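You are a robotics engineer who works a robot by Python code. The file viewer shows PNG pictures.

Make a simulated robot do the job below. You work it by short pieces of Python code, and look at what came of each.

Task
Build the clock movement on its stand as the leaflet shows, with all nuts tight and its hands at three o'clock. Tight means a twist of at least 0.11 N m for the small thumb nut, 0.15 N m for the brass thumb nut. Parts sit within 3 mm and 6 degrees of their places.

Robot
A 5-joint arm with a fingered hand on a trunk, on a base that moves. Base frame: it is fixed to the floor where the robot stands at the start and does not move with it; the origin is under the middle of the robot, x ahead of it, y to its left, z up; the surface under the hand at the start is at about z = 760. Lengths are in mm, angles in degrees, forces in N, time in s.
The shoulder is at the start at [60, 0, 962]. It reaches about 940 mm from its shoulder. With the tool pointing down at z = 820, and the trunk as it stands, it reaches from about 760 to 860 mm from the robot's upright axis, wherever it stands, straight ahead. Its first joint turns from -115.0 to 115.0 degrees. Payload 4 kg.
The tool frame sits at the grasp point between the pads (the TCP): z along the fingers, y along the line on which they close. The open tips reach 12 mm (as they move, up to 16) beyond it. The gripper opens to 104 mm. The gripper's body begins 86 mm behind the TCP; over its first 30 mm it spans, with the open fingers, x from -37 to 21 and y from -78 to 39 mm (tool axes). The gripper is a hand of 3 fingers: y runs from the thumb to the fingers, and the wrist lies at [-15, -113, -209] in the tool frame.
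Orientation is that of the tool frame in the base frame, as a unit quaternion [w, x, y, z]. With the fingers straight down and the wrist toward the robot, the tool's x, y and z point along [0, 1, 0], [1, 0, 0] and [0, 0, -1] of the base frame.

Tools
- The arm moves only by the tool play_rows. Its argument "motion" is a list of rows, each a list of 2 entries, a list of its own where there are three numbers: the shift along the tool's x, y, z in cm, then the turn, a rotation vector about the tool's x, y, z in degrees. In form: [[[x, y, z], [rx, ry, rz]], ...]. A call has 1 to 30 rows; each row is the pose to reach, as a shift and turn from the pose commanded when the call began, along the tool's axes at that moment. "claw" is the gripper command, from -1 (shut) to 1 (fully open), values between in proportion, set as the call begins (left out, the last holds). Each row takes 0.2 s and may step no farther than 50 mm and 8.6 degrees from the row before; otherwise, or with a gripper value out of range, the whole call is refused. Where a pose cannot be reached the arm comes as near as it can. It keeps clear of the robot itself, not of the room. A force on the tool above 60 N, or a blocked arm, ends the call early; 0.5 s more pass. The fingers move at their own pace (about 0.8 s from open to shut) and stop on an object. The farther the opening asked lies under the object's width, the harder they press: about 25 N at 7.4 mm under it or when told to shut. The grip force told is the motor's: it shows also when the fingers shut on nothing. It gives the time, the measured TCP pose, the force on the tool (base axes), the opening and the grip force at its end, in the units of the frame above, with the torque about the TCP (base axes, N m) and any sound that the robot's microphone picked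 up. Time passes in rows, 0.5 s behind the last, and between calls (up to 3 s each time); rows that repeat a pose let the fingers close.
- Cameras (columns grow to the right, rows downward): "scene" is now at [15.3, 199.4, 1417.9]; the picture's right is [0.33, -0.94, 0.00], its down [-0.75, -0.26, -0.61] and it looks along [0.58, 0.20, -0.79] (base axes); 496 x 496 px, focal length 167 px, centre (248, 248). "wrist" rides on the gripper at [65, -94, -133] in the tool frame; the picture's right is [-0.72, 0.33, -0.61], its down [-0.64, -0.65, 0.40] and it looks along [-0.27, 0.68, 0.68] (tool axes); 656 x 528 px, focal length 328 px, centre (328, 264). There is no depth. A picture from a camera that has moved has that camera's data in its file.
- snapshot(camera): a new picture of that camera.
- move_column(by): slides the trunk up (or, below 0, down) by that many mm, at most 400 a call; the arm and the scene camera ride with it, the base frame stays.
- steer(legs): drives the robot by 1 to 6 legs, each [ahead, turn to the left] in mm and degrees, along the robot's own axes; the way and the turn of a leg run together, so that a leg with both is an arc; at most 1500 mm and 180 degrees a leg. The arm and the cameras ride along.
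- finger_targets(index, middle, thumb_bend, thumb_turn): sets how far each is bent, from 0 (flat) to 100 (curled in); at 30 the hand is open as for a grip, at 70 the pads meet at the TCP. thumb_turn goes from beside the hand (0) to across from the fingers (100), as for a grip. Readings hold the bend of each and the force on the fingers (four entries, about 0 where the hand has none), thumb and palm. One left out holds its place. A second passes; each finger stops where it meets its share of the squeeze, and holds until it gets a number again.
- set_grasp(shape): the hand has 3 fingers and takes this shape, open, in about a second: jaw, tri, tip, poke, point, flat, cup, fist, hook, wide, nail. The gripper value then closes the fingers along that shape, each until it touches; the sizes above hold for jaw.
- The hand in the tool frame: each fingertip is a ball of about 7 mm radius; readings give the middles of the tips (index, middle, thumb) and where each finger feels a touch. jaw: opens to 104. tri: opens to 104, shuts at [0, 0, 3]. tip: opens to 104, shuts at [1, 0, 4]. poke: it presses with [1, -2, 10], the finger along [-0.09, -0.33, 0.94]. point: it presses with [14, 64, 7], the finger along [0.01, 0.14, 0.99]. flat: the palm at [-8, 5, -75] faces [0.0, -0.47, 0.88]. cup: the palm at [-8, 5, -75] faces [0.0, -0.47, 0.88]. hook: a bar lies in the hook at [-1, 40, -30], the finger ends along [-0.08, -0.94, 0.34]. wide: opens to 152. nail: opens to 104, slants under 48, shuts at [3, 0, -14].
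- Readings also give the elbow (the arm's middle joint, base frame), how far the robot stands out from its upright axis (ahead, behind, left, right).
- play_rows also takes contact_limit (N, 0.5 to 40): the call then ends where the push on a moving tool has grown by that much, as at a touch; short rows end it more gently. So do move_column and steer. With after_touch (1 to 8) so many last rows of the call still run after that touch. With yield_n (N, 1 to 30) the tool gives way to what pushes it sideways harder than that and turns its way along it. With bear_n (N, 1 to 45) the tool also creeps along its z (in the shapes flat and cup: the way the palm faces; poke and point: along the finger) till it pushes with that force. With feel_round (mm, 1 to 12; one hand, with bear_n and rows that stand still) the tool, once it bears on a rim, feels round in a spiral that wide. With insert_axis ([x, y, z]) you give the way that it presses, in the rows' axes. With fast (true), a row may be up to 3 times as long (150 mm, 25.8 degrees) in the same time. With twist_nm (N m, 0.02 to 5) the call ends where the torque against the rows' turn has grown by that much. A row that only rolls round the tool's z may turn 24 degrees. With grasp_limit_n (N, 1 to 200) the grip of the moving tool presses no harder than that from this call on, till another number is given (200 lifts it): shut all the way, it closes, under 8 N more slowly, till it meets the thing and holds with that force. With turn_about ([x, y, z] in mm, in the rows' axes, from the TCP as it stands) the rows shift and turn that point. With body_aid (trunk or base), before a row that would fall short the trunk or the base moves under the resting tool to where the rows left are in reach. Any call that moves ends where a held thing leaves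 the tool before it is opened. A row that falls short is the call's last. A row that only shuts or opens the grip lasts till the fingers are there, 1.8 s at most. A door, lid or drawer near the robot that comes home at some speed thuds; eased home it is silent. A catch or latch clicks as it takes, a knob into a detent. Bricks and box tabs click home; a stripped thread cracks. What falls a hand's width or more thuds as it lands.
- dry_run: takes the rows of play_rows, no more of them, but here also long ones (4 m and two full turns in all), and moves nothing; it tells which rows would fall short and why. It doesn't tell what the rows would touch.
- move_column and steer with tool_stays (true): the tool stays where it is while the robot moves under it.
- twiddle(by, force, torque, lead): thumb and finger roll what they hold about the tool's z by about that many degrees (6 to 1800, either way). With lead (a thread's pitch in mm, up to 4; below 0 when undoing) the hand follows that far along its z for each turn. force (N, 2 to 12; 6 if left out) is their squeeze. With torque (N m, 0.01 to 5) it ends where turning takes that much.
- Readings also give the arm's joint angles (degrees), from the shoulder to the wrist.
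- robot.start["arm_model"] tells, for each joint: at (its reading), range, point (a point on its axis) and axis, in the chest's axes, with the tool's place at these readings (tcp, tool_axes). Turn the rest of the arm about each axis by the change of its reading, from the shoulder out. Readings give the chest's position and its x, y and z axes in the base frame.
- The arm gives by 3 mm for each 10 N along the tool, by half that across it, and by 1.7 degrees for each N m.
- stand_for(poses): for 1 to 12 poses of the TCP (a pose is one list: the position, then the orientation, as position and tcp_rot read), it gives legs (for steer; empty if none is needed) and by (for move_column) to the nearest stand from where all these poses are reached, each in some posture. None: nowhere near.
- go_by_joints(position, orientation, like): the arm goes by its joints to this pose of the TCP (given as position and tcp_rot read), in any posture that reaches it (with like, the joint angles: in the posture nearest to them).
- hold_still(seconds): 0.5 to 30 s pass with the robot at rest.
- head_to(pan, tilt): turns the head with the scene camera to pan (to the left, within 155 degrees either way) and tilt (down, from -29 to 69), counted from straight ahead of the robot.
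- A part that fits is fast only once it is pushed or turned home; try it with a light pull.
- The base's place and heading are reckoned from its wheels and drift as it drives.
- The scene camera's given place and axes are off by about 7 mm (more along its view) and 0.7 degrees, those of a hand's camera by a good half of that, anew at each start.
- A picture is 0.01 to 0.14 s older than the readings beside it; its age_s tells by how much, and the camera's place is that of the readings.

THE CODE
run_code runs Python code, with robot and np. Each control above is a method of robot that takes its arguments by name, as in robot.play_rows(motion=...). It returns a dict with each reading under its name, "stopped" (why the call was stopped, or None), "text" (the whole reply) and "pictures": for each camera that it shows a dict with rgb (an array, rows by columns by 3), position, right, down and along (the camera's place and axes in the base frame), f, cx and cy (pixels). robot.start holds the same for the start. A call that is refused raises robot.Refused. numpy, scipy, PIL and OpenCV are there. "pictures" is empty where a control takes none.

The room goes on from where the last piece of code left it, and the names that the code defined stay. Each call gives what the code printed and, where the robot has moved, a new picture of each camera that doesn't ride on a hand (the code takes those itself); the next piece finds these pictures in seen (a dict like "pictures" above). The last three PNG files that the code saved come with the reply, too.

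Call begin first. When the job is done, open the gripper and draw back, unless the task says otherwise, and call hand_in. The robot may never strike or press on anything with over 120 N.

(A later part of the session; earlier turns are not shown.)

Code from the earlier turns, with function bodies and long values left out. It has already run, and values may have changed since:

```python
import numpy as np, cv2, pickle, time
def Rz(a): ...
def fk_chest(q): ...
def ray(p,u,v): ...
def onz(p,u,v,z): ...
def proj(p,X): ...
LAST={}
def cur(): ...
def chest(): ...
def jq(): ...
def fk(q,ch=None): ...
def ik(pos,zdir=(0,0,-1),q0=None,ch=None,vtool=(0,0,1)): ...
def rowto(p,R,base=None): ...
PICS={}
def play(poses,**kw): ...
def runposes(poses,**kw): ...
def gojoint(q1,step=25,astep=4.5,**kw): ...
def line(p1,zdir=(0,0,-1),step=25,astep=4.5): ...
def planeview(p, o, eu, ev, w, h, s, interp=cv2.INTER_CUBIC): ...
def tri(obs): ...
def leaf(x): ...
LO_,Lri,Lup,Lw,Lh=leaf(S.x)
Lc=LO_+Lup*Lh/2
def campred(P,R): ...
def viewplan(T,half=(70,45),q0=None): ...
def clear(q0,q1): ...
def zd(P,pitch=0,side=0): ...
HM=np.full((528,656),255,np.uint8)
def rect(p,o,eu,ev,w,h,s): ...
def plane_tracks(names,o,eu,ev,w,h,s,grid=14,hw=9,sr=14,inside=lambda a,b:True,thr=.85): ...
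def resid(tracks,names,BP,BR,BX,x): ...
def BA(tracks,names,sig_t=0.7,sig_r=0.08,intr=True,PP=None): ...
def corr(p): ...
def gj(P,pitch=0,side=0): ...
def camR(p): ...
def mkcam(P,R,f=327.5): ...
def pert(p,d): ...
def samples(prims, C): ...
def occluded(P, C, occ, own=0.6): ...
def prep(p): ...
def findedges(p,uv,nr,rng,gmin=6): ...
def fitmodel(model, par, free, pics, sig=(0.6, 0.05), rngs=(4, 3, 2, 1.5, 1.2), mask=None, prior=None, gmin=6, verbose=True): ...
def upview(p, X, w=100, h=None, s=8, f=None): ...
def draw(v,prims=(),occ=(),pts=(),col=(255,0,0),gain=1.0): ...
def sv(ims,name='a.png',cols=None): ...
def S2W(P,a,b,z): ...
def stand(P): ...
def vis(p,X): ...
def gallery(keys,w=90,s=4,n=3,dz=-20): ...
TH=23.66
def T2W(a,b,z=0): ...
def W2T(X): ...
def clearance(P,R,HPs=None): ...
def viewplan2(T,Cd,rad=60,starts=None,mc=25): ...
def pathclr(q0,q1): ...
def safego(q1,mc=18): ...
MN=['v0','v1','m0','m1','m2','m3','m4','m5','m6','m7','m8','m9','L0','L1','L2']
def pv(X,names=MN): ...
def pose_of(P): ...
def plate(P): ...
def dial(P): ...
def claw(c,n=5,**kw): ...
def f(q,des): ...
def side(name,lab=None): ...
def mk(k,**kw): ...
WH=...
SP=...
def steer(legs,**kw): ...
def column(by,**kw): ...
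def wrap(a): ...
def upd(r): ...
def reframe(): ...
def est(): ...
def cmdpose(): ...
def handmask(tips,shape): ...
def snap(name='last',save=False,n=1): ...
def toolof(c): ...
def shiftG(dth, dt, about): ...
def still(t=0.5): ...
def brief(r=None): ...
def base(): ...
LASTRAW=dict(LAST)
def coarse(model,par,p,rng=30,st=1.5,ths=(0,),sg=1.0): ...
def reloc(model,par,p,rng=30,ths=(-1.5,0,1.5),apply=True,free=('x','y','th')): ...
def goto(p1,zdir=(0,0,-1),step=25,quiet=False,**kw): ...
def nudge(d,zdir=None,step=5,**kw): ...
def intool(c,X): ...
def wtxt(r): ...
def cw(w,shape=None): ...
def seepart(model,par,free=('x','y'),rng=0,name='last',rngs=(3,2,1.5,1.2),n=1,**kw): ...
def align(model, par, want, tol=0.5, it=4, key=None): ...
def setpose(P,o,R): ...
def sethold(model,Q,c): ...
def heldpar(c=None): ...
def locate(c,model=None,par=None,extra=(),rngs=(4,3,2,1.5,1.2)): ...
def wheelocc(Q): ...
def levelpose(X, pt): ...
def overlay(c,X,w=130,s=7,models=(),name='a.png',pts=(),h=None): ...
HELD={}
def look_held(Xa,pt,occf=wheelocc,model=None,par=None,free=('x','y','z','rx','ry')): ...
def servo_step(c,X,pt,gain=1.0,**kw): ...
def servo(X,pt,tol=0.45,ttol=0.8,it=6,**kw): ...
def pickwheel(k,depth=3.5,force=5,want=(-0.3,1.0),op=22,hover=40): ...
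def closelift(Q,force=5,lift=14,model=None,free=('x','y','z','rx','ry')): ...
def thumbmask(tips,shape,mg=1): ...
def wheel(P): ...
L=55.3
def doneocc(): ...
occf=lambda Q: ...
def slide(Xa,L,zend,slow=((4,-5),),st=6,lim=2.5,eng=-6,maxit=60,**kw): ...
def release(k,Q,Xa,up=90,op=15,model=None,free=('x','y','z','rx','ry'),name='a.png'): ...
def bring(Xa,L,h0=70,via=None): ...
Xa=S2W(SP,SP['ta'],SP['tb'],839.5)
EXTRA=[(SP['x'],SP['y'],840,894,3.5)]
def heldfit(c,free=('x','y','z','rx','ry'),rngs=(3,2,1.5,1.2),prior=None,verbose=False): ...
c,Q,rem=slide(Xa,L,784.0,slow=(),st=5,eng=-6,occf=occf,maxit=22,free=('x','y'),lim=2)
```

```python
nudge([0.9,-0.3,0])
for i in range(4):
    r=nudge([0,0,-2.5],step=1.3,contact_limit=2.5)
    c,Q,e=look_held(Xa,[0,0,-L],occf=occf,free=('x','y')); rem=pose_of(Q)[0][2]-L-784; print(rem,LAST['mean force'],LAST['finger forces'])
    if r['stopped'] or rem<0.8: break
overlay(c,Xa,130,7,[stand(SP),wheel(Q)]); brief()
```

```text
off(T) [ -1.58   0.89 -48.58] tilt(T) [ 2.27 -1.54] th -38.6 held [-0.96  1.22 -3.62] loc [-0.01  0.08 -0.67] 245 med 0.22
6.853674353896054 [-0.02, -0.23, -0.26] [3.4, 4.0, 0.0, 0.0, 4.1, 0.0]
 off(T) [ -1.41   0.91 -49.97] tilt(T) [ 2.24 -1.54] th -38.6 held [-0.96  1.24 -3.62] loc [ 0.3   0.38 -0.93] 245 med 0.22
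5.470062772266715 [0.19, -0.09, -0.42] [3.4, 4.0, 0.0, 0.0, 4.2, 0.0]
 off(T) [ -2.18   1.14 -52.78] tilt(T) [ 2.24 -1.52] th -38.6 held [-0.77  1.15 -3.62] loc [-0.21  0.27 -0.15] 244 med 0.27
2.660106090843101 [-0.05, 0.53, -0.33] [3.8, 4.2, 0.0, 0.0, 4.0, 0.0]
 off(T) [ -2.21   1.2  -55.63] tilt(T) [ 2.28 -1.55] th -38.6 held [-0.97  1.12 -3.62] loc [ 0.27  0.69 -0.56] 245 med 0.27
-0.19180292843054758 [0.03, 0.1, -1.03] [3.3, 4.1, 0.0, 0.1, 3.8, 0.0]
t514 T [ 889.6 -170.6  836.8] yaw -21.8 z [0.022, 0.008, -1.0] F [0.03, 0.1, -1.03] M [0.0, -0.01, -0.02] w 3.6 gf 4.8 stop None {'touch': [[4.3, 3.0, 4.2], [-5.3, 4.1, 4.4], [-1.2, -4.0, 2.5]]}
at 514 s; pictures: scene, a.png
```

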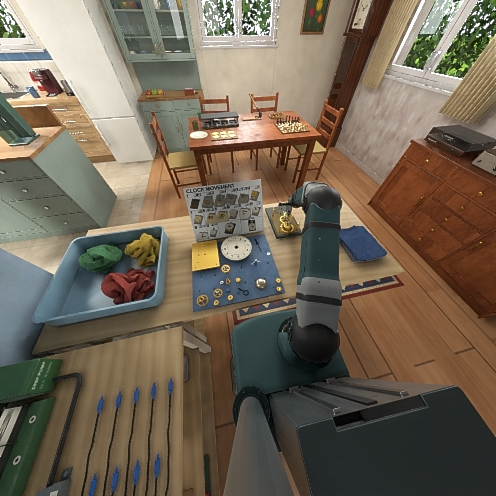

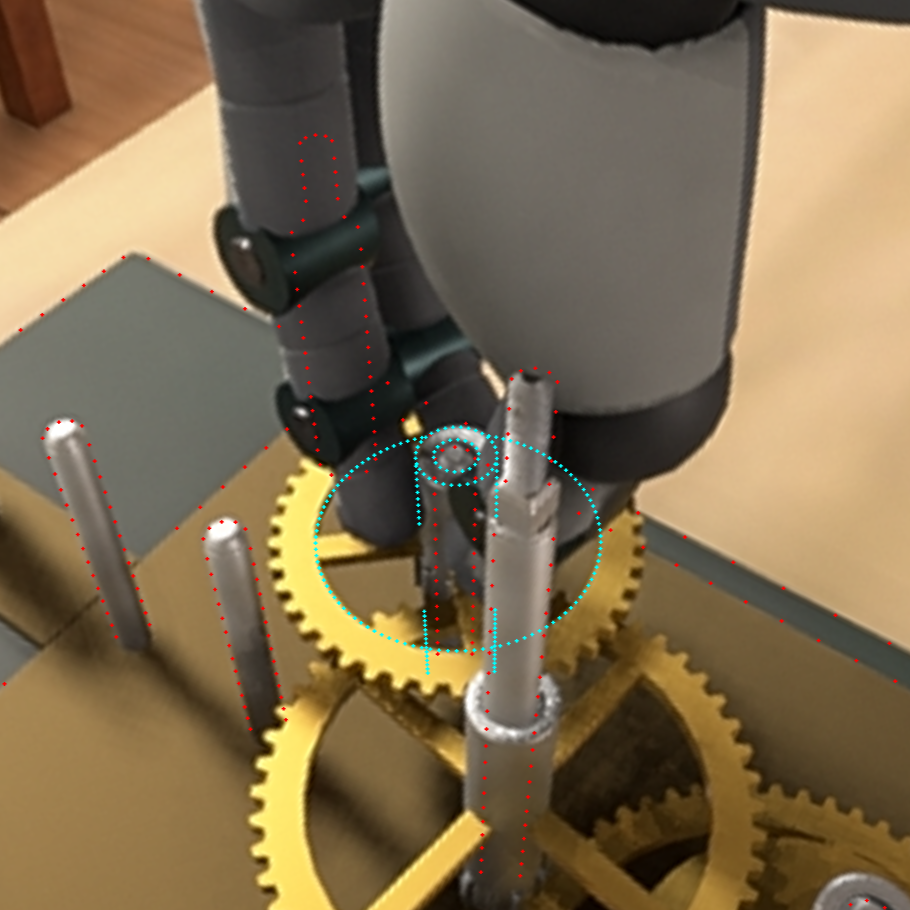

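```python
Q,c=release('third',Q,Xa,op=12)
A=WH['anchor']; Xn=pose_of(A)[0]
ims=[]
for n in ['m1','m6','m7','v0','m8','m0']:
    ims.append(planeview(PICS[n],Xn+[0,0,-10],T2W(0,-1),T2W(-1,0),80,60,5))
sv(ims,'b.png',3)
sv(planeview(PICS['L2'],Lc+Lri*90+Lup*72,Lri,-Lup,60,60,15),'c.png')
```

```text
n 191 med 0.11 x=883.69(0.19) y=200.70(0.12) z=838.68(0.46) rx=-0.11(0.20) ry=0.61(0.26)
third rest [ -0.23  -0.22 838.68]
at 521 s; pictures: scene, a.png, b.png, c.png
```

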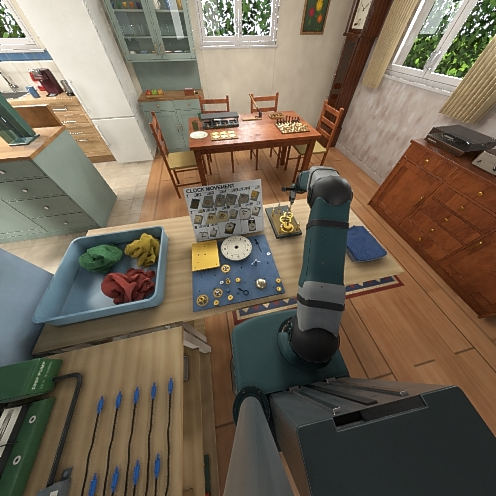

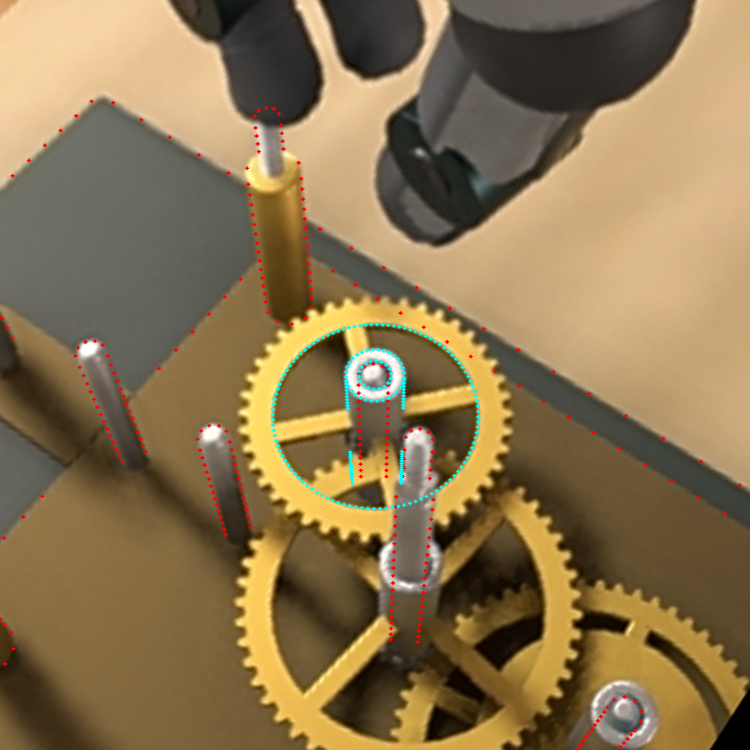

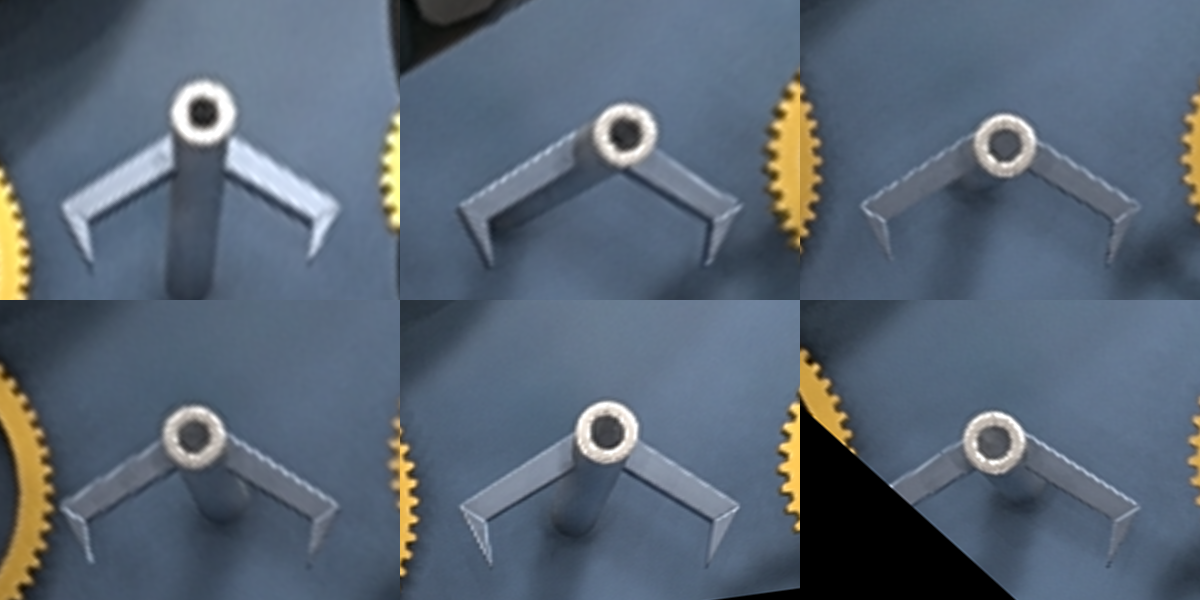

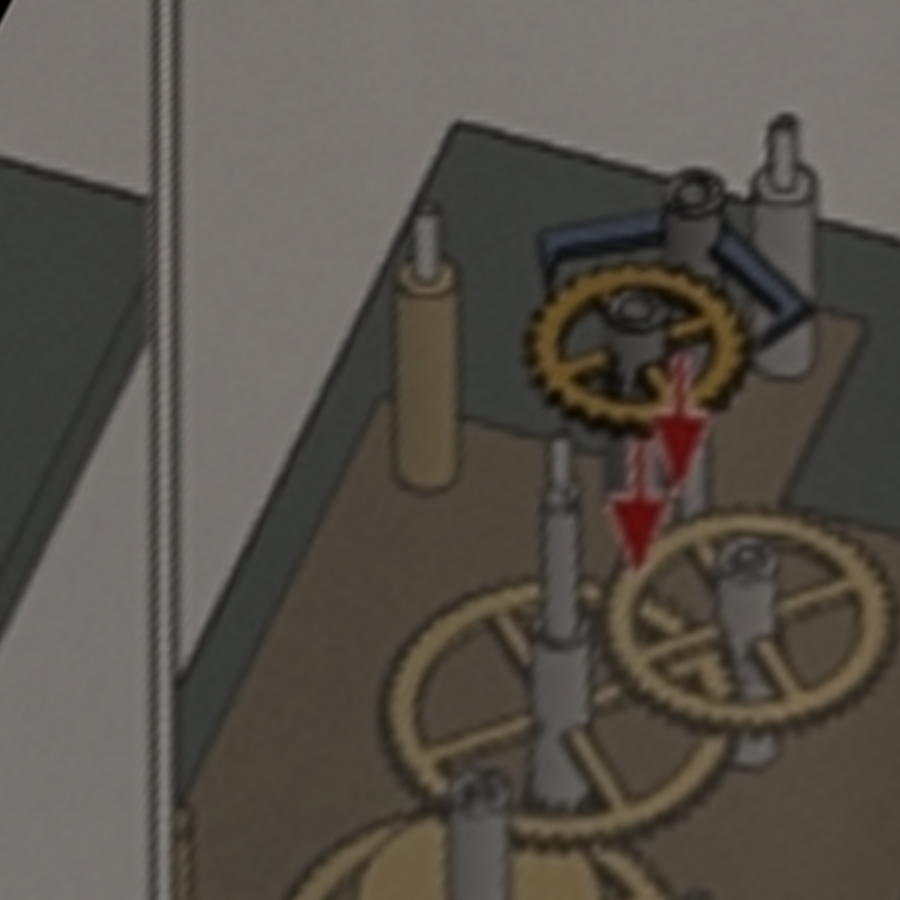

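```python
_w0=wheel
def wheel(P):
    pr,oc=_w0(P); o,R=pose_of(P); W=lambda a,b,z:o+R@np.array([a,b,z],float)
    if P.get('bot'): pr.append(('near',W(0,0,-P['L']),P['r'],14,R))
    if 'ea' in P:
        z=-P['ha']
        for s_ in(-1,1):
            pr+=[('seg',W(P['oa']+0.3*(P['ea']-P['oa']),0.3*s_*P['eb'],z),W(P['ea'],s_*P['eb'],z),22,),
                 ('seg',W(P['ea'],s_*P['eb'],z),W(P['ta'],s_*P['tb'],z),10)]
    return pr,oc
E=dict(WH['escape'],bot=1,low=18,low0=1,L=55)
E,cs=fitmodel(wheel,E,['x','y','z','L'],[PICS[n] for n in('f2','m1','m4','m8','m9','h30','v1','m6') if vis(PICS[n],pose_of(E)[0])],sig=(0.3,0.03),mask=HM,rngs=(3,2,1.5,1.2))
A=dict(WH['anchor'],bot=1,low=32,L=55,th=TH,ha=10,oa=3,ea=-11.5,eb=27.5,ta=-23,tb=22)
ps=pv(pose_of(A)[0],MN+['h30'])
A,cs2=fitmodel(wheel,A,['x','y','z','L','th','ha','oa','ea','eb','ta','tb'],ps,sig=(0.3,0.03),mask=HM,rngs=(3,2,1.5,1.2))
sv([overlay(cs[0],pose_of(E)[0]-[0,0,25],80,5,[wheel(E)],None),overlay(cs[1],pose_of(E)[0]-[0,0,25],80,5,[wheel(E)],None)]+[overlay(c_,pose_of(A)[0]-[0,0,25],80,5,[wheel(A)],None) for c_ in cs2[:4]],'a.png',3)
```

```text
n 1349 med 0.13 x=439.83(0.15) y=479.59(0.16) z=821.64(0.22) L=53.90(0.12)
n 1636 med 0.20 x=512.55(0.15) y=339.03(0.11) z=821.52(0.31) L=54.34(0.31) th=23.78(0.07) ha=9.63(0.12) oa=5.91(0.09) ea=-11.61(0.06) eb=27.65(0.08) ta=-22.91(17.77) tb=21.83(9.18)
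at 521 s; pictures: a.png
```

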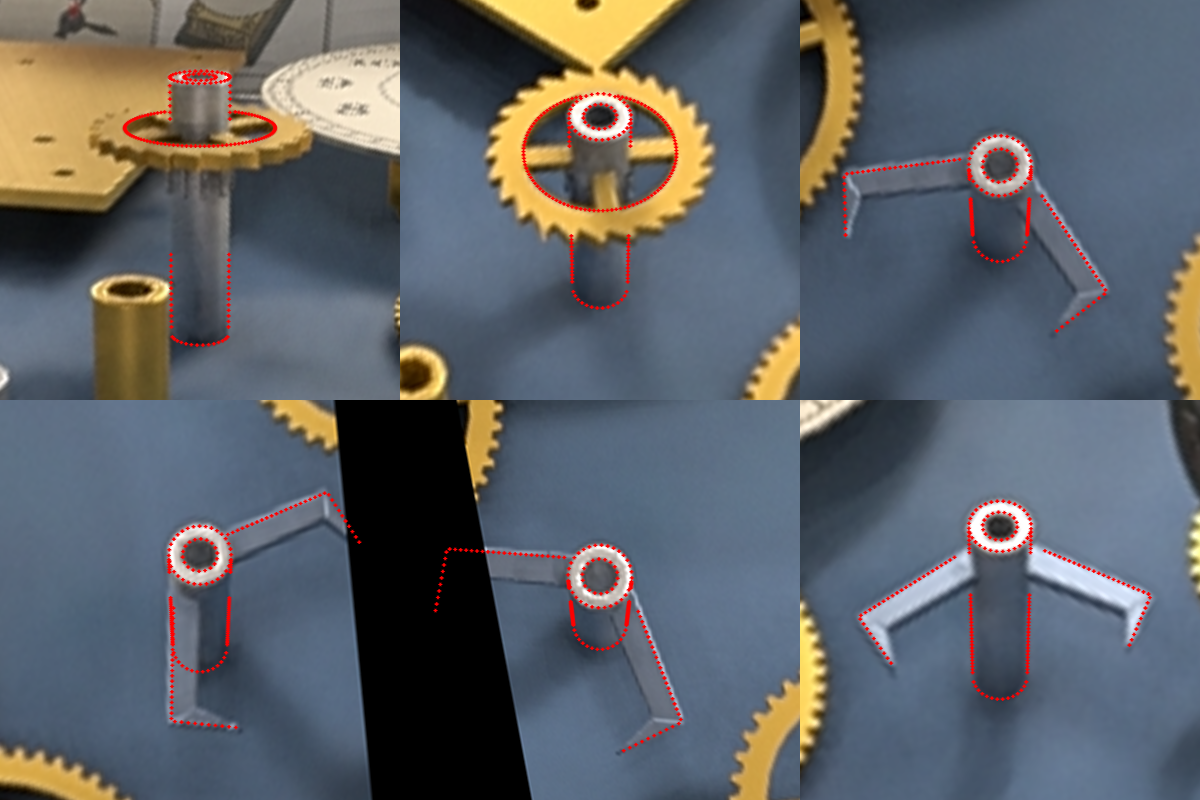

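```python
L=54.2
WH['escape']=dict(E,L=L,low=13); WH['anchor']=dict(A,L=L)
goto(T2W(720,20,960),quiet=True)
Q,p=pickwheel('escape',depth=-3.5,op=17,want=(-0.3,1.3))
def setdepth(Q,zt,model=None,tol=0.45,it=4,want=(-0.3,1.3)):
    for i in range(it):
        still(); Q2,p=seepart(model or wheel,Q,free=('x','y','z'),n=2,prior=dict(z=0.4),verbose=False); t=intool(p,pose_of(Q2)[0]); print(' in tool',t,LAST['mean force'])
        e=t-np.r_[want,zt]
        if (abs(e[2])<tol and np.linalg.norm(e[:2])<1.0) or i==it-1: break
        r=nudge(toolof(p)[1]@e*0.75,contact_limit=2)
    return Q2,p
Q,p=setdepth(Q,1.5)
im1=overlay(p,pose_of(Q)[0]-[0,0,15],90,6,[wheel(Q)],None); sv(im1)
```

```text
n 180 med 0.13 x=439.82(0.04) y=479.04(0.04)
moved [-0.24 -0.5   0.  ]
 part in tool [-0.    1.62 13.09] med 0.20
 part in tool [-1.3   1.77  3.6 ] med 0.24
 part in tool [-0.23  1.87  4.2 ] med 0.18
 in tool [-0.16  1.8   4.09] [-0.07, 0.17, -0.12]
STOPPED stopped in row 1: the force on the tool changed by as much as was asked; the commanded pose now lies on the row's line, as far along as the tool got
 in tool [-0.11  1.75  3.65] [0.03, 0.24, 0.98]
 in tool [-1.93  0.1   3.21] [0.25, 0.7, 2.26]
STOPPED stopped in row 1: the force on the tool changed by as much as was asked; the commanded pose now lies on the row's line, as far along as the tool got
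 in tool [-0.8   0.81  3.15] [0.21, 0.09, 0.82]
at 538 s; pictures: scene, a.png
```

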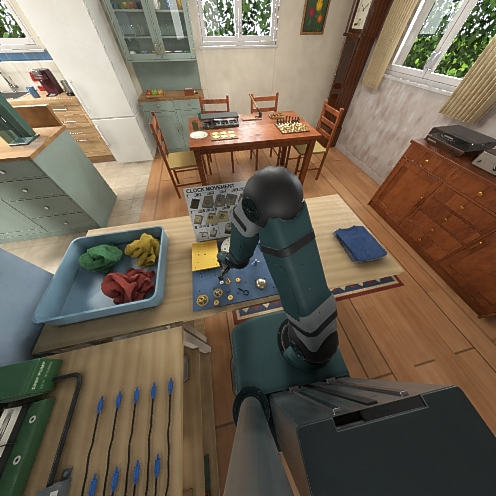

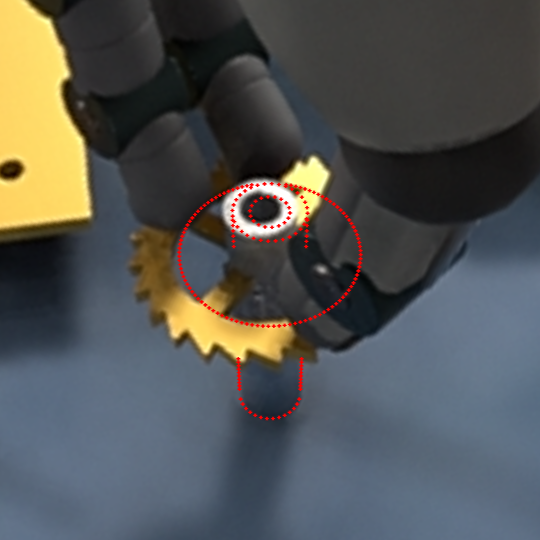

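```python
print(wtxt(LASTRAW))
r=nudge([0,0,1.2]); still(); print(wtxt(LASTRAW))
Q,p=seepart(wheel,dict(Q,rx=0,ry=0),free=('x','y','z','rx','ry'),n=2,prior=dict(z=0.4)); print(intool(p,pose_of(Q)[0]))
overlay(p,pose_of(Q)[0]-[0,0,15],90,8,[wheel(Q)],pts=[toolof(p)[0]+toolof(p)[1]@f for f in LAST['fingertips']]);
```

```text
['ft_force: [-0.4, -0.8, 0.7]', 'mean force: [0.21, 0.09, 0.82]', 'moment: [0.01, -0.03, 0.02]', 'grip_width: 16.9', 'grip_force: 0.1', 'shape: tri', 'bend: [63.0, 64.0, 64.0, 100.0]', 'finger forces: [0.7, 0.1, 0.0, 0.1, 0.3, 0.1]', 'fingertips: [[8.7, 15.8, 3.3], [-10.1, 14.9, 2.8], [0.0, -15.5, 1.7]]', 'touch: [[5.2, 17.0, 12.1], -, -]']
['ft_force: [0.2, -0.4, 1.2]', 'mean force: [0.33, -0.06, 0.8]', 'moment: [0.03, 0.01, 0.02]', 'grip_width: 16.9', 'grip_force: 0.0', 'shape: tri', 'bend: [63.0, 64.0, 64.0, 100.0]', 'finger forces: [0.4, 0.0, 0.0, 0.1, 0.2, 0.1]', 'fingertips: [[8.7, 15.8, 3.3], [-10.1, 14.9, 2.8], [0.0, -15.5, 1.7]]', 'touch: [[4.7, 17.2, 12.0], -, -]']
n 110 med 0.17 x=440.05(0.24) y=481.47(0.10) z=821.95(0.32) rx=-1.98(0.14) ry=0.45(0.20)
[0.17 2.1  2.99]
at 539 s; pictures: scene, a.png
```

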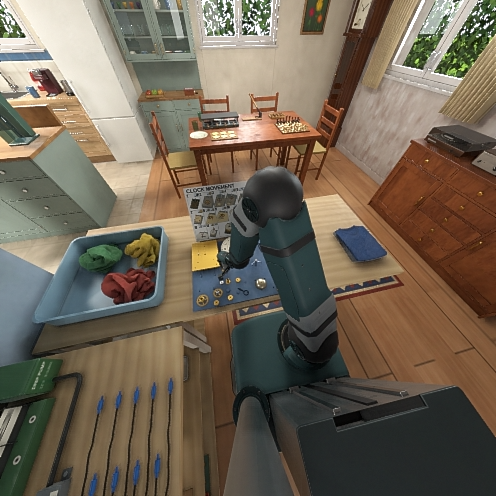

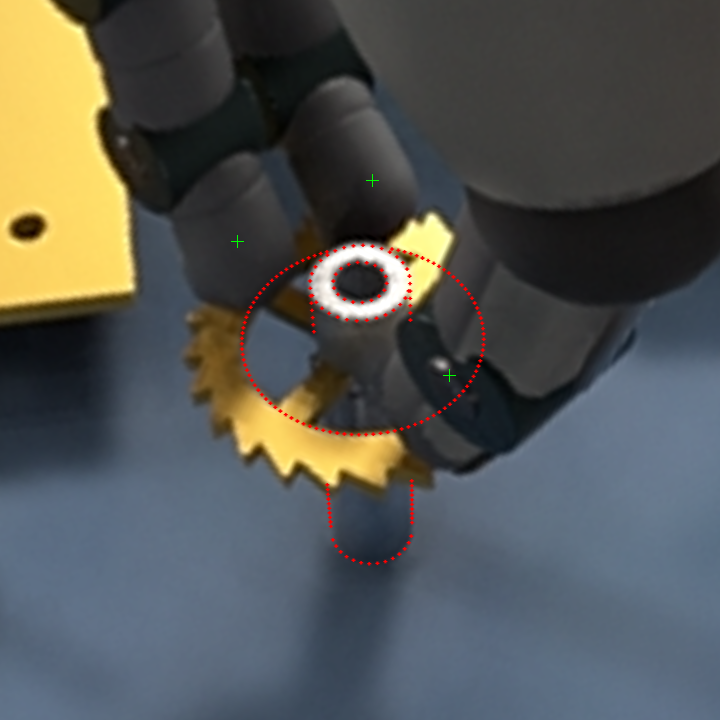

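```python
r=nudge([0,0,0.6]); still(); print(LAST['mean force'],LAST.get('touch'))
Q,p=seepart(wheel,Q,free=('x','y','z','rx','ry'),n=2,prior=dict(z=0.4)); print(intool(p,pose_of(Q)[0])); sethold(wheel,Q,p)
r=claw(-1,10,grasp_limit_n=5); print(wtxt(r))
c=snap(n=2); Q=heldfit(c,verbose=True); print(HELD['o'],HELD['R'][:,2])
r=nudge([0,0,4],step=2); r=still(2); print(wtxt(r))
c=snap(n=2); Q=heldfit(c,verbose=True); print(HELD['o'],HELD['R'][:,2])
overlay(c,pose_of(Q)[0]-[0,0,15],90,8,[wheel(Q)]);
```

```text
[-0.08, 0.17, 0.36] None
n 117 med 0.17 x=439.39(0.24) y=479.89(0.10) z=822.01(0.31) rx=0.01(0.14) ry=-0.22(0.17)
[-0.52  0.18  3.94]
['ft_force: [0.4, -0.5, -0.4]', 'mean force: [-0.2, 0.02, 0.23]', 'moment: [-0.01, -0.03, -0.01]', 'grip_width: 1.4', 'grip_force: 5.3', 'shape: tri', 'bend: [69.0, 69.0, 68.0, 100.0]', 'finger forces: [3.2, 4.0, 0.0, 0.1, 5.2, 0.0]', 'fingertips: [[8.2, 7.3, 4.3], [-7.7, 8.7, 4.1], [-0.3, -9.9, 3.2]]', 'touch: [[4.6, 4.8, 4.5], [-4.2, 5.6, 4.3], [-1.0, -3.7, 3.1]]']
n 83 med 0.24 x=439.75(0.31) y=480.47(0.15) z=821.96(0.44) rx=-1.15(0.17) ry=0.08(0.26)
[-0.34  1.04  4.04] [ 0.01  0.02 -1.  ]
['ft_force: [0.8, 0.2, -1.0]', 'mean force: [0.18, -0.02, -0.44]', 'moment: [0.0, -0.04, -0.02]', 'grip_width: 2.6', 'grip_force: 5.2', 'shape: tri', 'bend: [69.0, 70.0, 68.0, 100.0]', 'finger forces: [2.5, 3.2, 0.0, 0.0, 4.7, 0.1]', 'fingertips: [[8.2, 7.3, 4.3], [-9.2, 8.4, 2.8], [-0.3, -9.9, 3.2]]', 'touch: [[3.8, 4.1, 3.7], [-4.6, 4.1, 3.4], [0.1, -4.2, 3.8]]']
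n 76 med 0.27 x=441.32(0.33) y=481.46(0.16) z=825.90(0.47) rx=-1.77(0.19) ry=0.67(0.38)
[-0.58  1.23  4.07] [ 0.01  0.03 -1.  ]
at 546 s; pictures: scene, a.png
```

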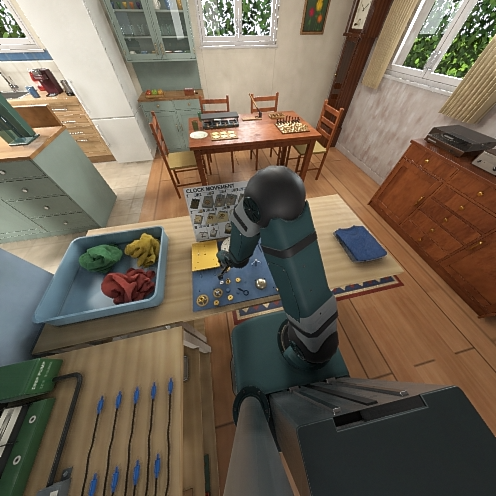

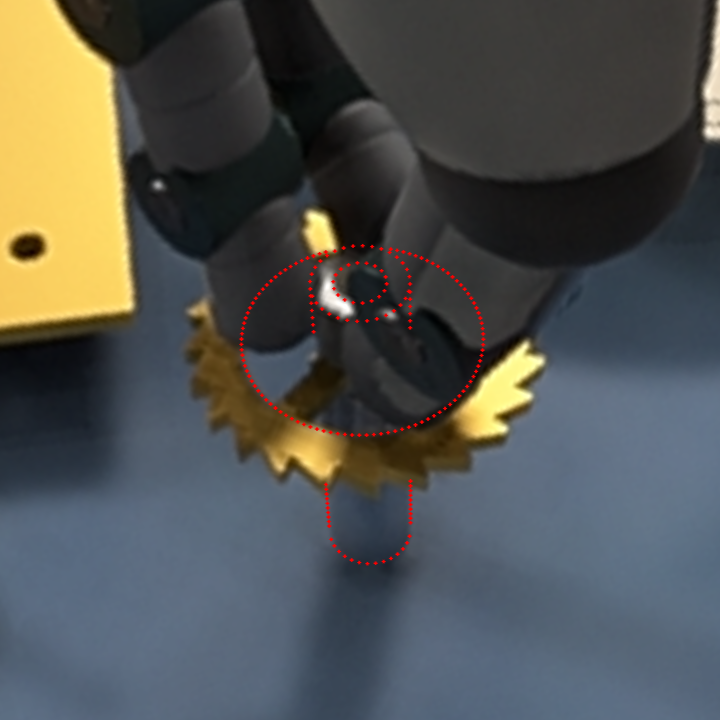

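```python
r=nudge([0,0,-4],step=2); claw(cw(7),4); still(); print(wtxt(LASTRAW))
for i in range(4):
    nudge([0,0,-0.7]); r=still(0.8); print(LAST['mean force'],LAST.get('touch'),LAST['finger forces'],est()[0][2])
    if LAST['mean force'][2]>0.9: break
r=claw(-1,10,grasp_limit_n=5); print(wtxt(r))
r=nudge([0,0,5],step=2); r=still(2); print(wtxt(r))
c=snap(n=2); HELD['o'][2]-=1; Q=heldfit(c,verbose=True); print(HELD['o'],HELD['R'][:,2])
overlay(c,pose_of(Q)[0]-[0,0,15],90,8,[wheel(Q)]);
```

```text
['ft_force: [-0.4, 0.7, 0.6]', 'mean force: [0.04, -0.22, -0.28]', 'moment: [-0.02, 0.01, -0.03]', 'grip_width: 6.6', 'grip_force: 0.2', 'shape: tri', 'bend: [68.0, 68.0, 67.0, 100.0]', 'finger forces: [0.1, 0.1, 0.1, 0.0, 0.3, 0.0]', 'fingertips: [[9.0, 9.1, 5.0], [-9.3, 10.3, 2.6], [-0.5, -11.7, 2.9]]']
[0.18, -0.09, 0.06] None [0.1, 0.1, 0.1, 0.0, 0.4, 0.0] 826.3526344039249
[-0.53, -0.61, 2.53] [None, None, [2.7, -13.8, 10.6]] [0.0, 0.1, 0.0, 0.1, 3.0, 0.1] 826.0263158933781
['ft_force: [0.6, -0.3, 2.7]', 'mean force: [0.02, -0.39, 2.15]', 'moment: [0.0, 0.01, -0.02]', 'grip_width: 0.4', 'grip_force: 5.0', 'shape: tri', 'bend: [69.0, 70.0, 69.0, 100.0]', 'finger forces: [3.2, 3.2, 0.0, 0.1, 9.3, 0.1]', 'fingertips: [[9.0, 6.3, 4.2], [-9.4, 6.7, 4.1], [0.3, -9.4, 2.8]]', 'touch: [[4.2, 2.9, 3.6], [-4.4, 3.8, 4.2], [0.6, -6.3, 5.2]]']
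['ft_force: [0.3, 0.8, -0.7]', 'mean force: [-0.09, -0.03, -0.49]', 'moment: [-0.02, 0.0, -0.02]', 'grip_width: 0.5', 'grip_force: 5.4', 'shape: tri', 'bend: [69.0, 70.0, 68.0, 100.0]', 'finger forces: [2.8, 3.6, 0.0, 0.1, 5.8, 0.0]', 'fingertips: [[9.0, 6.3, 4.2], [-8.2, 6.9, 4.0], [0.0, -11.3, 3.2]]', 'touch: [[5.6, 3.3, 4.6], [-5.6, 4.5, 4.2], [-0.2, -6.3, 4.5]]']
n 83 med 0.32 x=440.38(0.34) y=480.21(0.16) z=826.30(0.47) rx=-1.24(0.18) ry=0.14(0.31)
[0.27 0.19 3.16] [ 0.01  0.02 -1.  ]
at 556 s; pictures: scene, a.png
```

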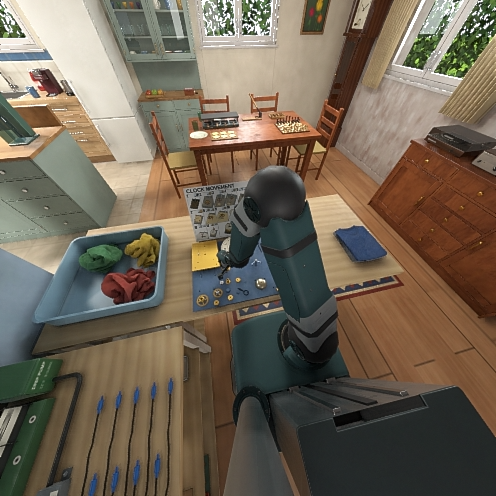

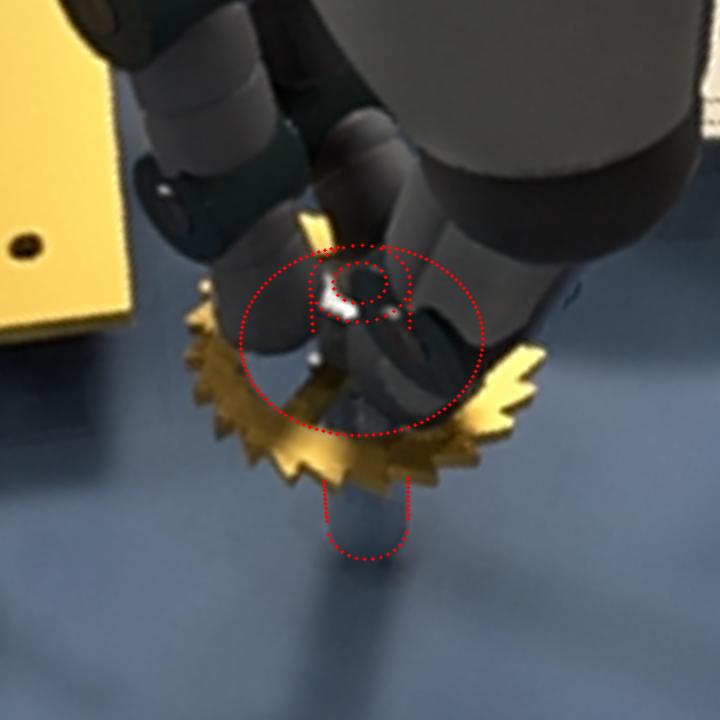

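```python
nudge([0,0,14],step=3); r=still(2); print(LAST['mean force'],LAST.get('touch'))
c=snap(n=2); Q=heldfit(c,verbose=True); print(HELD['o'],HELD['R'][:,2])
Xa=S2W(SP,SP['ea'],SP['eb'],839.5)
c,Q,e=bring(Xa,L,via=T2W(740,20,970))
r=servo_step(c,Xa+[0,0,30],[0,0,-L],contact_limit=3)
c,Q,e=servo(Xa+[0,0,7],[0,0,-L],tol=0.7,it=4,occf=occf)
overlay(c,Xa+[0,0,20],110,8,[stand(SP),wheel(Q)]);
```

```text
[0.08, -0.06, -0.47] [[5.0, 3.1, 3.0], [-5.0, 3.3, 3.6], [0.1, -5.7, 4.8]]
n 84 med 0.24 x=438.89(0.31) y=479.50(0.15) z=839.56(0.44) rx=-2.48(0.17) ry=-1.45(0.18)
[-0.04  0.45  3.56] [ 0.05  0.02 -1.  ]
t568 T [ 906.1 -144.1  965.2] yaw -22.1 z [0.03, 0.04, -0.999] F [0.0, -0.1, -1.0] M [0.03, 0.02, -0.03] w 0.6 gf 4.8 stop None {'touch': [[4.9, 3.6, 4.6], [-5.6, 3.3, 4.1], [0.3, -5.0, 4.3]]}
 off(T) [-1.28 -1.19 -2.47] tilt(T) [ 0.15 -1.84] th -70.2 held [-0.2   0.81  3.68] loc [ 0.1   0.21 -0.1 ] 274 med 0.09
 off(T) [ 1.26  2.67 23.03] tilt(T) [-0.27  0.05] th -67.6 held [-0.21  0.77  3.74] loc [-0.7  -0.32 -0.38] 256 med 0.15
 off(T) [-0.08 -0.29 -0.95] tilt(T) [-0.22  0.22] th -67.7 held [-0.26  0.99  4.04] loc [-0.1  -0.33 -0.33] 243 med 0.16
at 572 s; pictures: scene, a.png
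```

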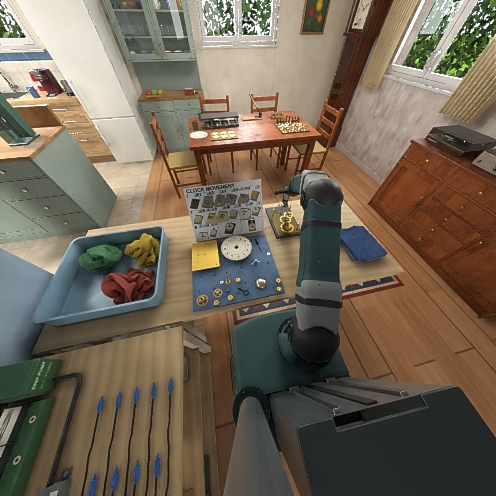

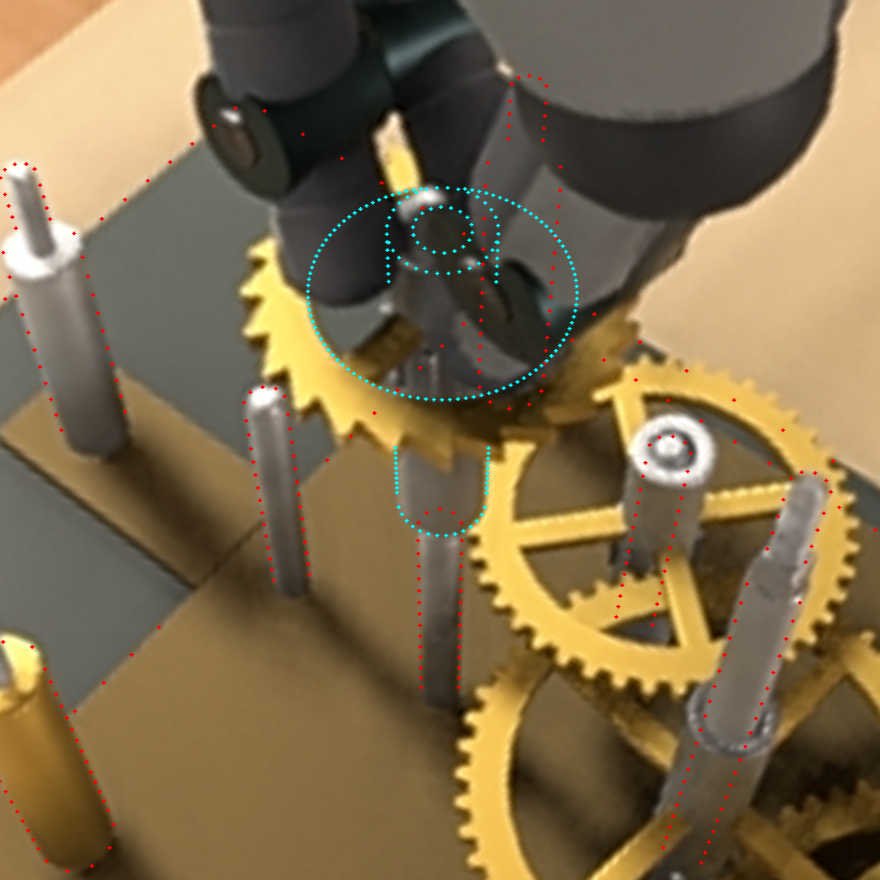

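```python
c,Q,rem=slide(Xa,L,815.0,slow=((2,-4),),st=6,eng=-6,occf=occf,maxit=22,free=('x','y','rx','ry'))
overlay(c,Xa,110,8,[stand(SP),wheel(Q)]); brief()
```

```text
off(T) [ 0.05 -0.35  6.31] tilt(T) [-0.26  0.2 ] th -67.7 held [-0.3   0.97  4.04] loc [ 0.01 -0.27 -0.12] 241 med 0.16
   rem 30.8 F [0.0, 0.15, -0.72]
 off(T) [-0.25 -0.19  1.02] tilt(T) [-0.33  0.15] th -67.7 held [-0.31  0.96  4.04] loc [-0.2   0.07 -0.59] 236 med 0.19
   rem 25.5 F [0.18, 0.35, 0.04]
 off(T) [-0.15 -0.12 -0.2 ] tilt(T) [-0.16 -0.09] th -67.7 held [-0.4   1.01  4.04] loc [-0.6   0.29 -0.1 ] 234 med 0.18
   rem 24.3 F [-0.3, -0.26, -0.63]
 off(T) [-0.05 -0.14 -1.57] tilt(T) [-0.24 -0.08] th -67.7 held [-0.43  0.97  4.04] loc [ 0.02  0.24 -0.33] 234 med 0.12
   rem 22.9 F [0.14, 0.02, -0.43]
 off(T) [ 0.2  -0.22 -3.86] tilt(T) [-0.34 -0.  ] th -67.7 held [-0.38  1.03  4.04] loc [-0.29  0.06 -0.57] 226 med 0.11
   rem 20.6 F [-0.12, -0.05, -0.18]
 off(T) [ 0.11 -0.64 -4.82] tilt(T) [-0.77  0.25] th -67.7 held [-0.27  1.    4.04] loc [ 0.2  -0.26  0.05] 228 med 0.14
   rem 19.7 F [0.18, 0.22, -0.52]
 off(T) [  0.21  -0.41 -10.88] tilt(T) [-0.63  0.24] th -67.7 held [-0.25  0.96  4.04] loc [-0.06  0.18  0.19] 223 med 0.19
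   rem 13.6 F [0.0, 0.08, -0.65]
 off(T) [ -0.01  -0.37 -16.29] tilt(T) [-1.12  0.39] th -67.7 held [-0.17  1.    4.04] loc [-0.65  0.38 -0.37] 219 med 0.25
   rem 8.2 F [0.43, -0.32, -0.45]
 off(T) [ -0.05  -0.49 -22.36] tilt(T) [0.2  0.16] th -67.7 held [-0.22  1.05  4.04] loc [ 0.44  0.26 -0.3 ] 204 med 0.22
   rem 2.1 F [0.35, -0.3, -0.44]
 off(T) [ -0.21  -0.27 -24.06] tilt(T) [ 0.3  -0.13] th -67.7 held [-0.26  1.07  4.04] loc [-0.41  0.4   0.4 ] 210 med 0.18
   rem 0.4 F [0.14, 0.21, -0.37]
 off(T) [ -0.09   0.08 -24.3 ] tilt(T) [0.43 0.51] th -67.6 held [-0.21  1.05  4.04] loc [ 0.24  0.11 -0.19] 202 med 0.15
   rem 0.2 F [0.36, -0.15, -0.28]
t586 T [ 907.5 -140.3  873.7] yaw -19.3 z [0.032, 0.008, -0.999] F [0.36, -0.15, -0.28] M [0.02, 0.01, -0.01] w 0.4 gf 5.2 stop None {'touch': [[4.1, 3.7, 4.0], [-5.0, 3.3, 4.2], [0.3, -5.5, 3.9]]}
at 586 s; pictures: scene, a.png
```

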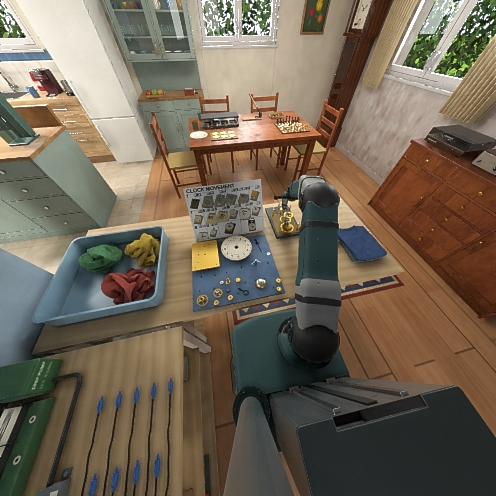

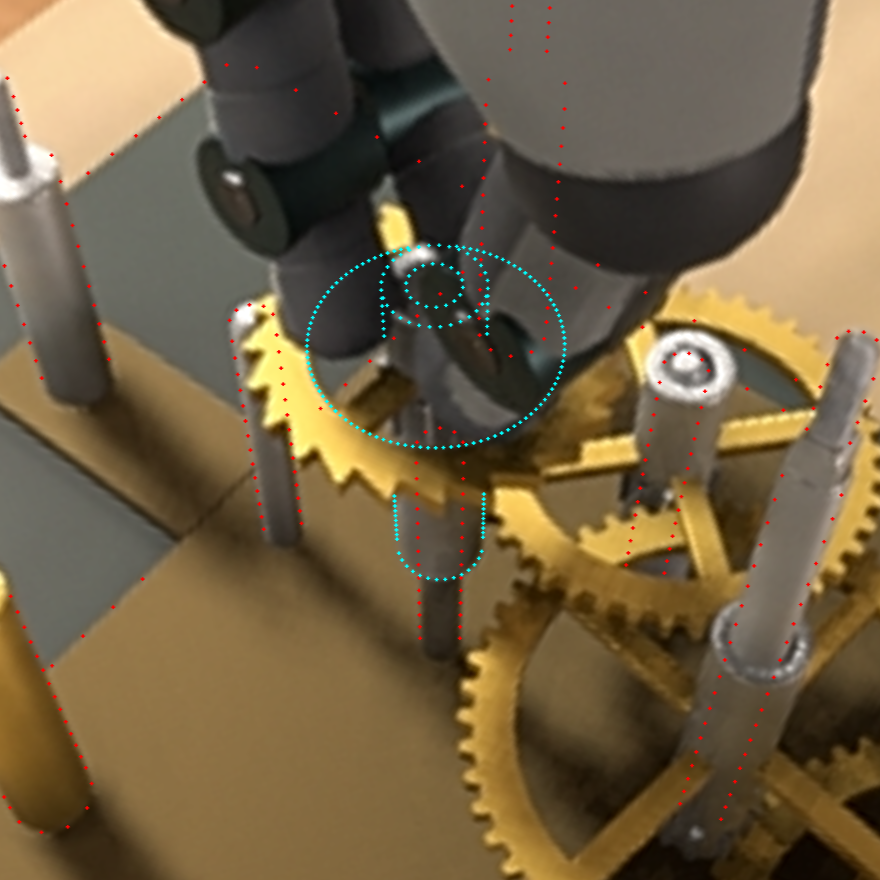

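```python
c,Q,rem=slide(Xa,L,785.0,slow=(),st=5,eng=-6,occf=occf,maxit=12,free=('x','y'),lim=2.2)
overlay(c,Xa,110,7,[stand(SP),wheel(Q)],'b.png'); brief()
if rem<2: Q,c=release('escape',Q,Xa,op=11)
```

```text
off(T) [ -0.1    0.08 -24.32] tilt(T) [0.43 0.52] th -67.6 held [-0.22  1.03  4.04] loc [ 0.24  0.09 -0.21] 202 med 0.18
   rem 30.2 F [0.26, -0.55, -0.06]
 off(T) [  0.01  -0.04 -30.28] tilt(T) [0.44 0.52] th -67.7 held [-0.15  1.13  4.05] loc [-0.72  0.12 -0.07] 197 med 0.23
   rem 24.2 F [0.16, 0.35, -0.6]
 off(T) [ -0.09  -0.55 -35.12] tilt(T) [0.49 0.48] th -67.7 held [0.02 1.67 4.06] loc [0.04 0.35 0.19] 202 med 0.41
   rem 19.4 F [-0.02, 0.47, -0.33]
 off(T) [ -0.12  -0.73 -40.51] tilt(T) [0.47 0.55] th -67.7 held [-0.09  1.39  4.05] loc [-0.01  0.21 -0.28] 191 med 0.32
   rem 14.0 F [-0.29, 0.38, -0.54]
 off(T) [ -1.2  -0.6 -45.6] tilt(T) [0.48 0.54] th -67.7 held [-0.24  1.29  4.05] loc [ 0.31  0.09 -0.19] 195 med 0.23
   rem 8.9 F [0.65, 0.15, -0.32]
 off(T) [ -0.49  -0.01 -50.83] tilt(T) [0.47 0.49] th -67.6 held [-0.09  1.48  4.06] loc [-0.31  0.21 -0.25] 189 med 0.31
   rem 3.7 F [-0.23, -0.31, -0.81]
 off(T) [ -0.16  -0.   -54.32] tilt(T) [0.46 0.53] th -67.6 held [0.13 1.55 4.06] loc [-0.23  0.15  0.31] 186 med 0.44
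   rem 0.2 F [-0.03, 0.07, -0.5]
t595 T [ 906.7 -140.9  843.7] yaw -19.4 z [0.032, 0.008, -0.999] F [-0.03, 0.07, -0.5] M [0.03, 0.01, -0.01] w 0.6 gf 4.6 stop None {'touch': [[4.9, 4.1, 3.7], [-4.7, 3.9, 3.9], [-0.3, -4.5, 3.7]]}
n 177 med 0.11 x=888.23(0.26) y=234.17(0.15) z=838.32(0.61) rx=-0.16(0.26) ry=0.13(0.28)
escape rest [ -0.09  -0.77 838.32]
at 602 s; pictures: scene, b.png, a.png
```

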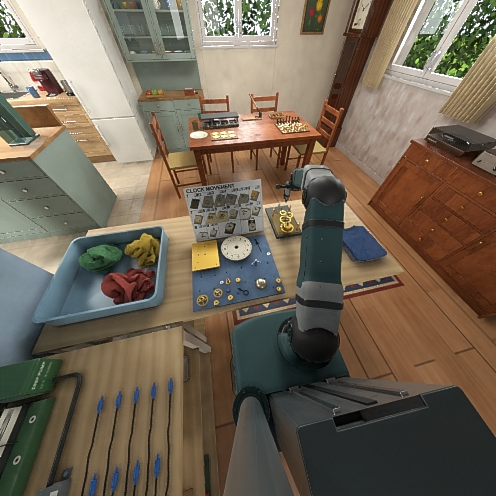

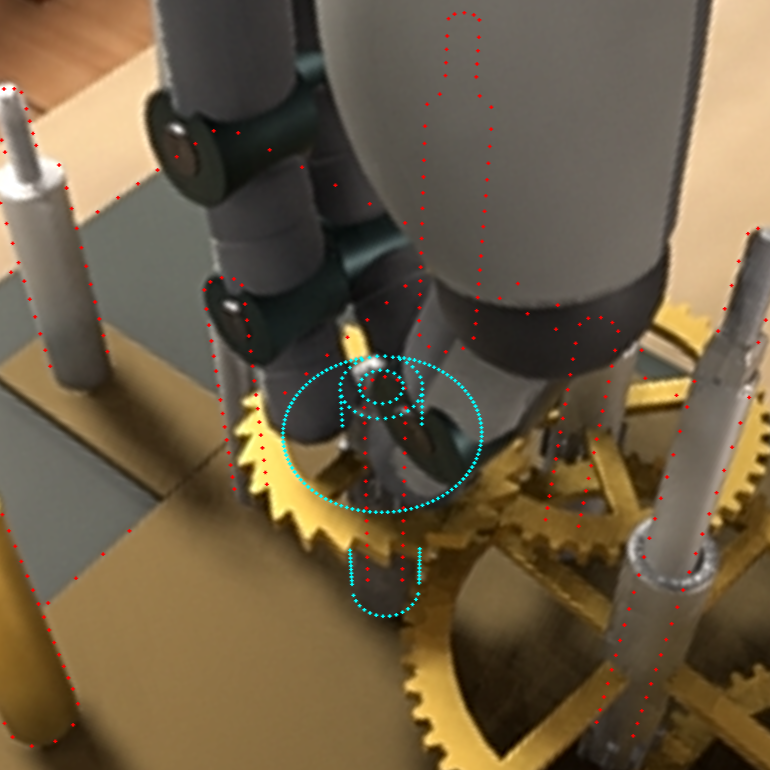

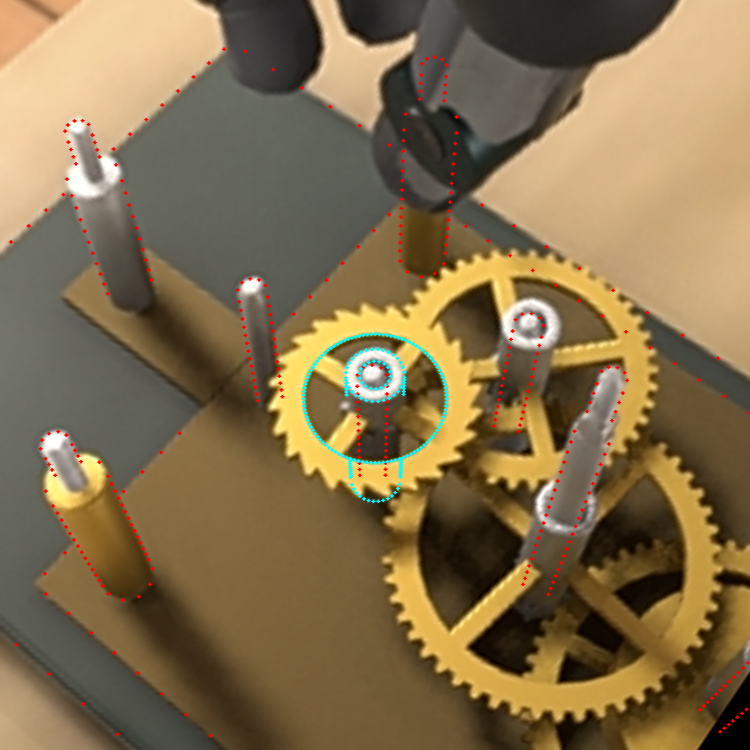

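```python
goto(T2W(720,0,960),quiet=True)
Q,p=pickwheel('anchor',depth=0.0,op=17,want=(-0.3,1.3))
print(LAST.get('touch'))
im1=overlay(p,pose_of(Q)[0]-[0,0,15],100,5,[wheel(Q)],None)
FA=('x','y','z','rx','ry','th')
Q,c=closelift(Q,lift=18,free=FA)
sv([im1,overlay(c,pose_of(Q)[0]-[0,0,15],100,5,[wheel(Q)],None)],'b.png'); brief(); print(W2T(chest()[0]+chest()[1]@[60,0,0]),base())
```

```text
n 157 med 0.36 x=513.03(0.07) y=338.50(0.04)
moved [ 0.23 -0.68  0.  ]
 part in tool [-1.09  0.48 14.08] med 0.25
 part in tool [-0.15  0.68 13.99] med 0.27
 part in tool [ 0.42  0.15 -1.11] med 0.36
 part in tool [ 0.11  1.05 -1.22] med 0.35
None
['ft_force: [-1.0, 0.0, 0.6]', 'mean force: [0.08, -0.05, -0.03]', 'moment: [0.04, 0.0, 0.01]', 'grip_width: 1.4', 'grip_force: 5.2', 'shape: tri', 'bend: [69.0, 68.0, 70.0, 100.0]', 'finger forces: [3.6, 3.1, 0.0, 0.0, 5.2, 0.1]', 'fingertips: [[9.1, 7.3, 3.8], [-9.2, 10.2, 3.5], [-1.0, -8.3, 4.0]]', 'touch: [[5.0, 5.1, 4.6], [-5.2, 6.4, 5.5], [0.3, -3.9, 2.2]]']
['ft_force: [0.0, -0.2, -1.9]', 'mean force: [-0.09, 0.13, -0.32]', 'moment: [-0.03, 0.01, -0.03]', 'grip_width: 0.3', 'grip_force: 4.4', 'shape: tri', 'bend: [69.0, 68.0, 70.0, 100.0]', 'finger forces: [3.6, 3.4, 0.0, 0.0, 5.0, 0.0]', 'fingertips: [[9.1, 7.3, 3.8], [-8.3, 10.2, 5.0], [-0.3, -9.2, 2.5]]', 'touch: [[4.6, 5.6, 4.6], [-4.3, 6.7, 4.6], [-1.2, -3.1, 3.5]]']
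n 93 med 0.22 x=513.02(0.33) y=340.14(0.12) z=839.93(0.50) rx=-3.53(0.19) ry=2.43(0.17) th=33.73(0.32)
[ 1.23  2.06 -1.93] [ 0.04  0.06 -1.  ]
t621 T [604.6 104.2 838.6] yaw 2.7 z [-0.005, 0.001, -1.0] F [-0.09, 0.13, -0.32] M [-0.03, 0.01, -0.03] w 0.3 gf 4.4 stop None {'touch': [[4.6, 5.6, 4.6], [-4.3, 6.7, 4.6], [-1.2, -3.1, 3.5]]}
[ 209.64   69.8  1091.5 ] [108.41 123.01  21.9 ]
at 621 s; pictures: scene, b.png
```

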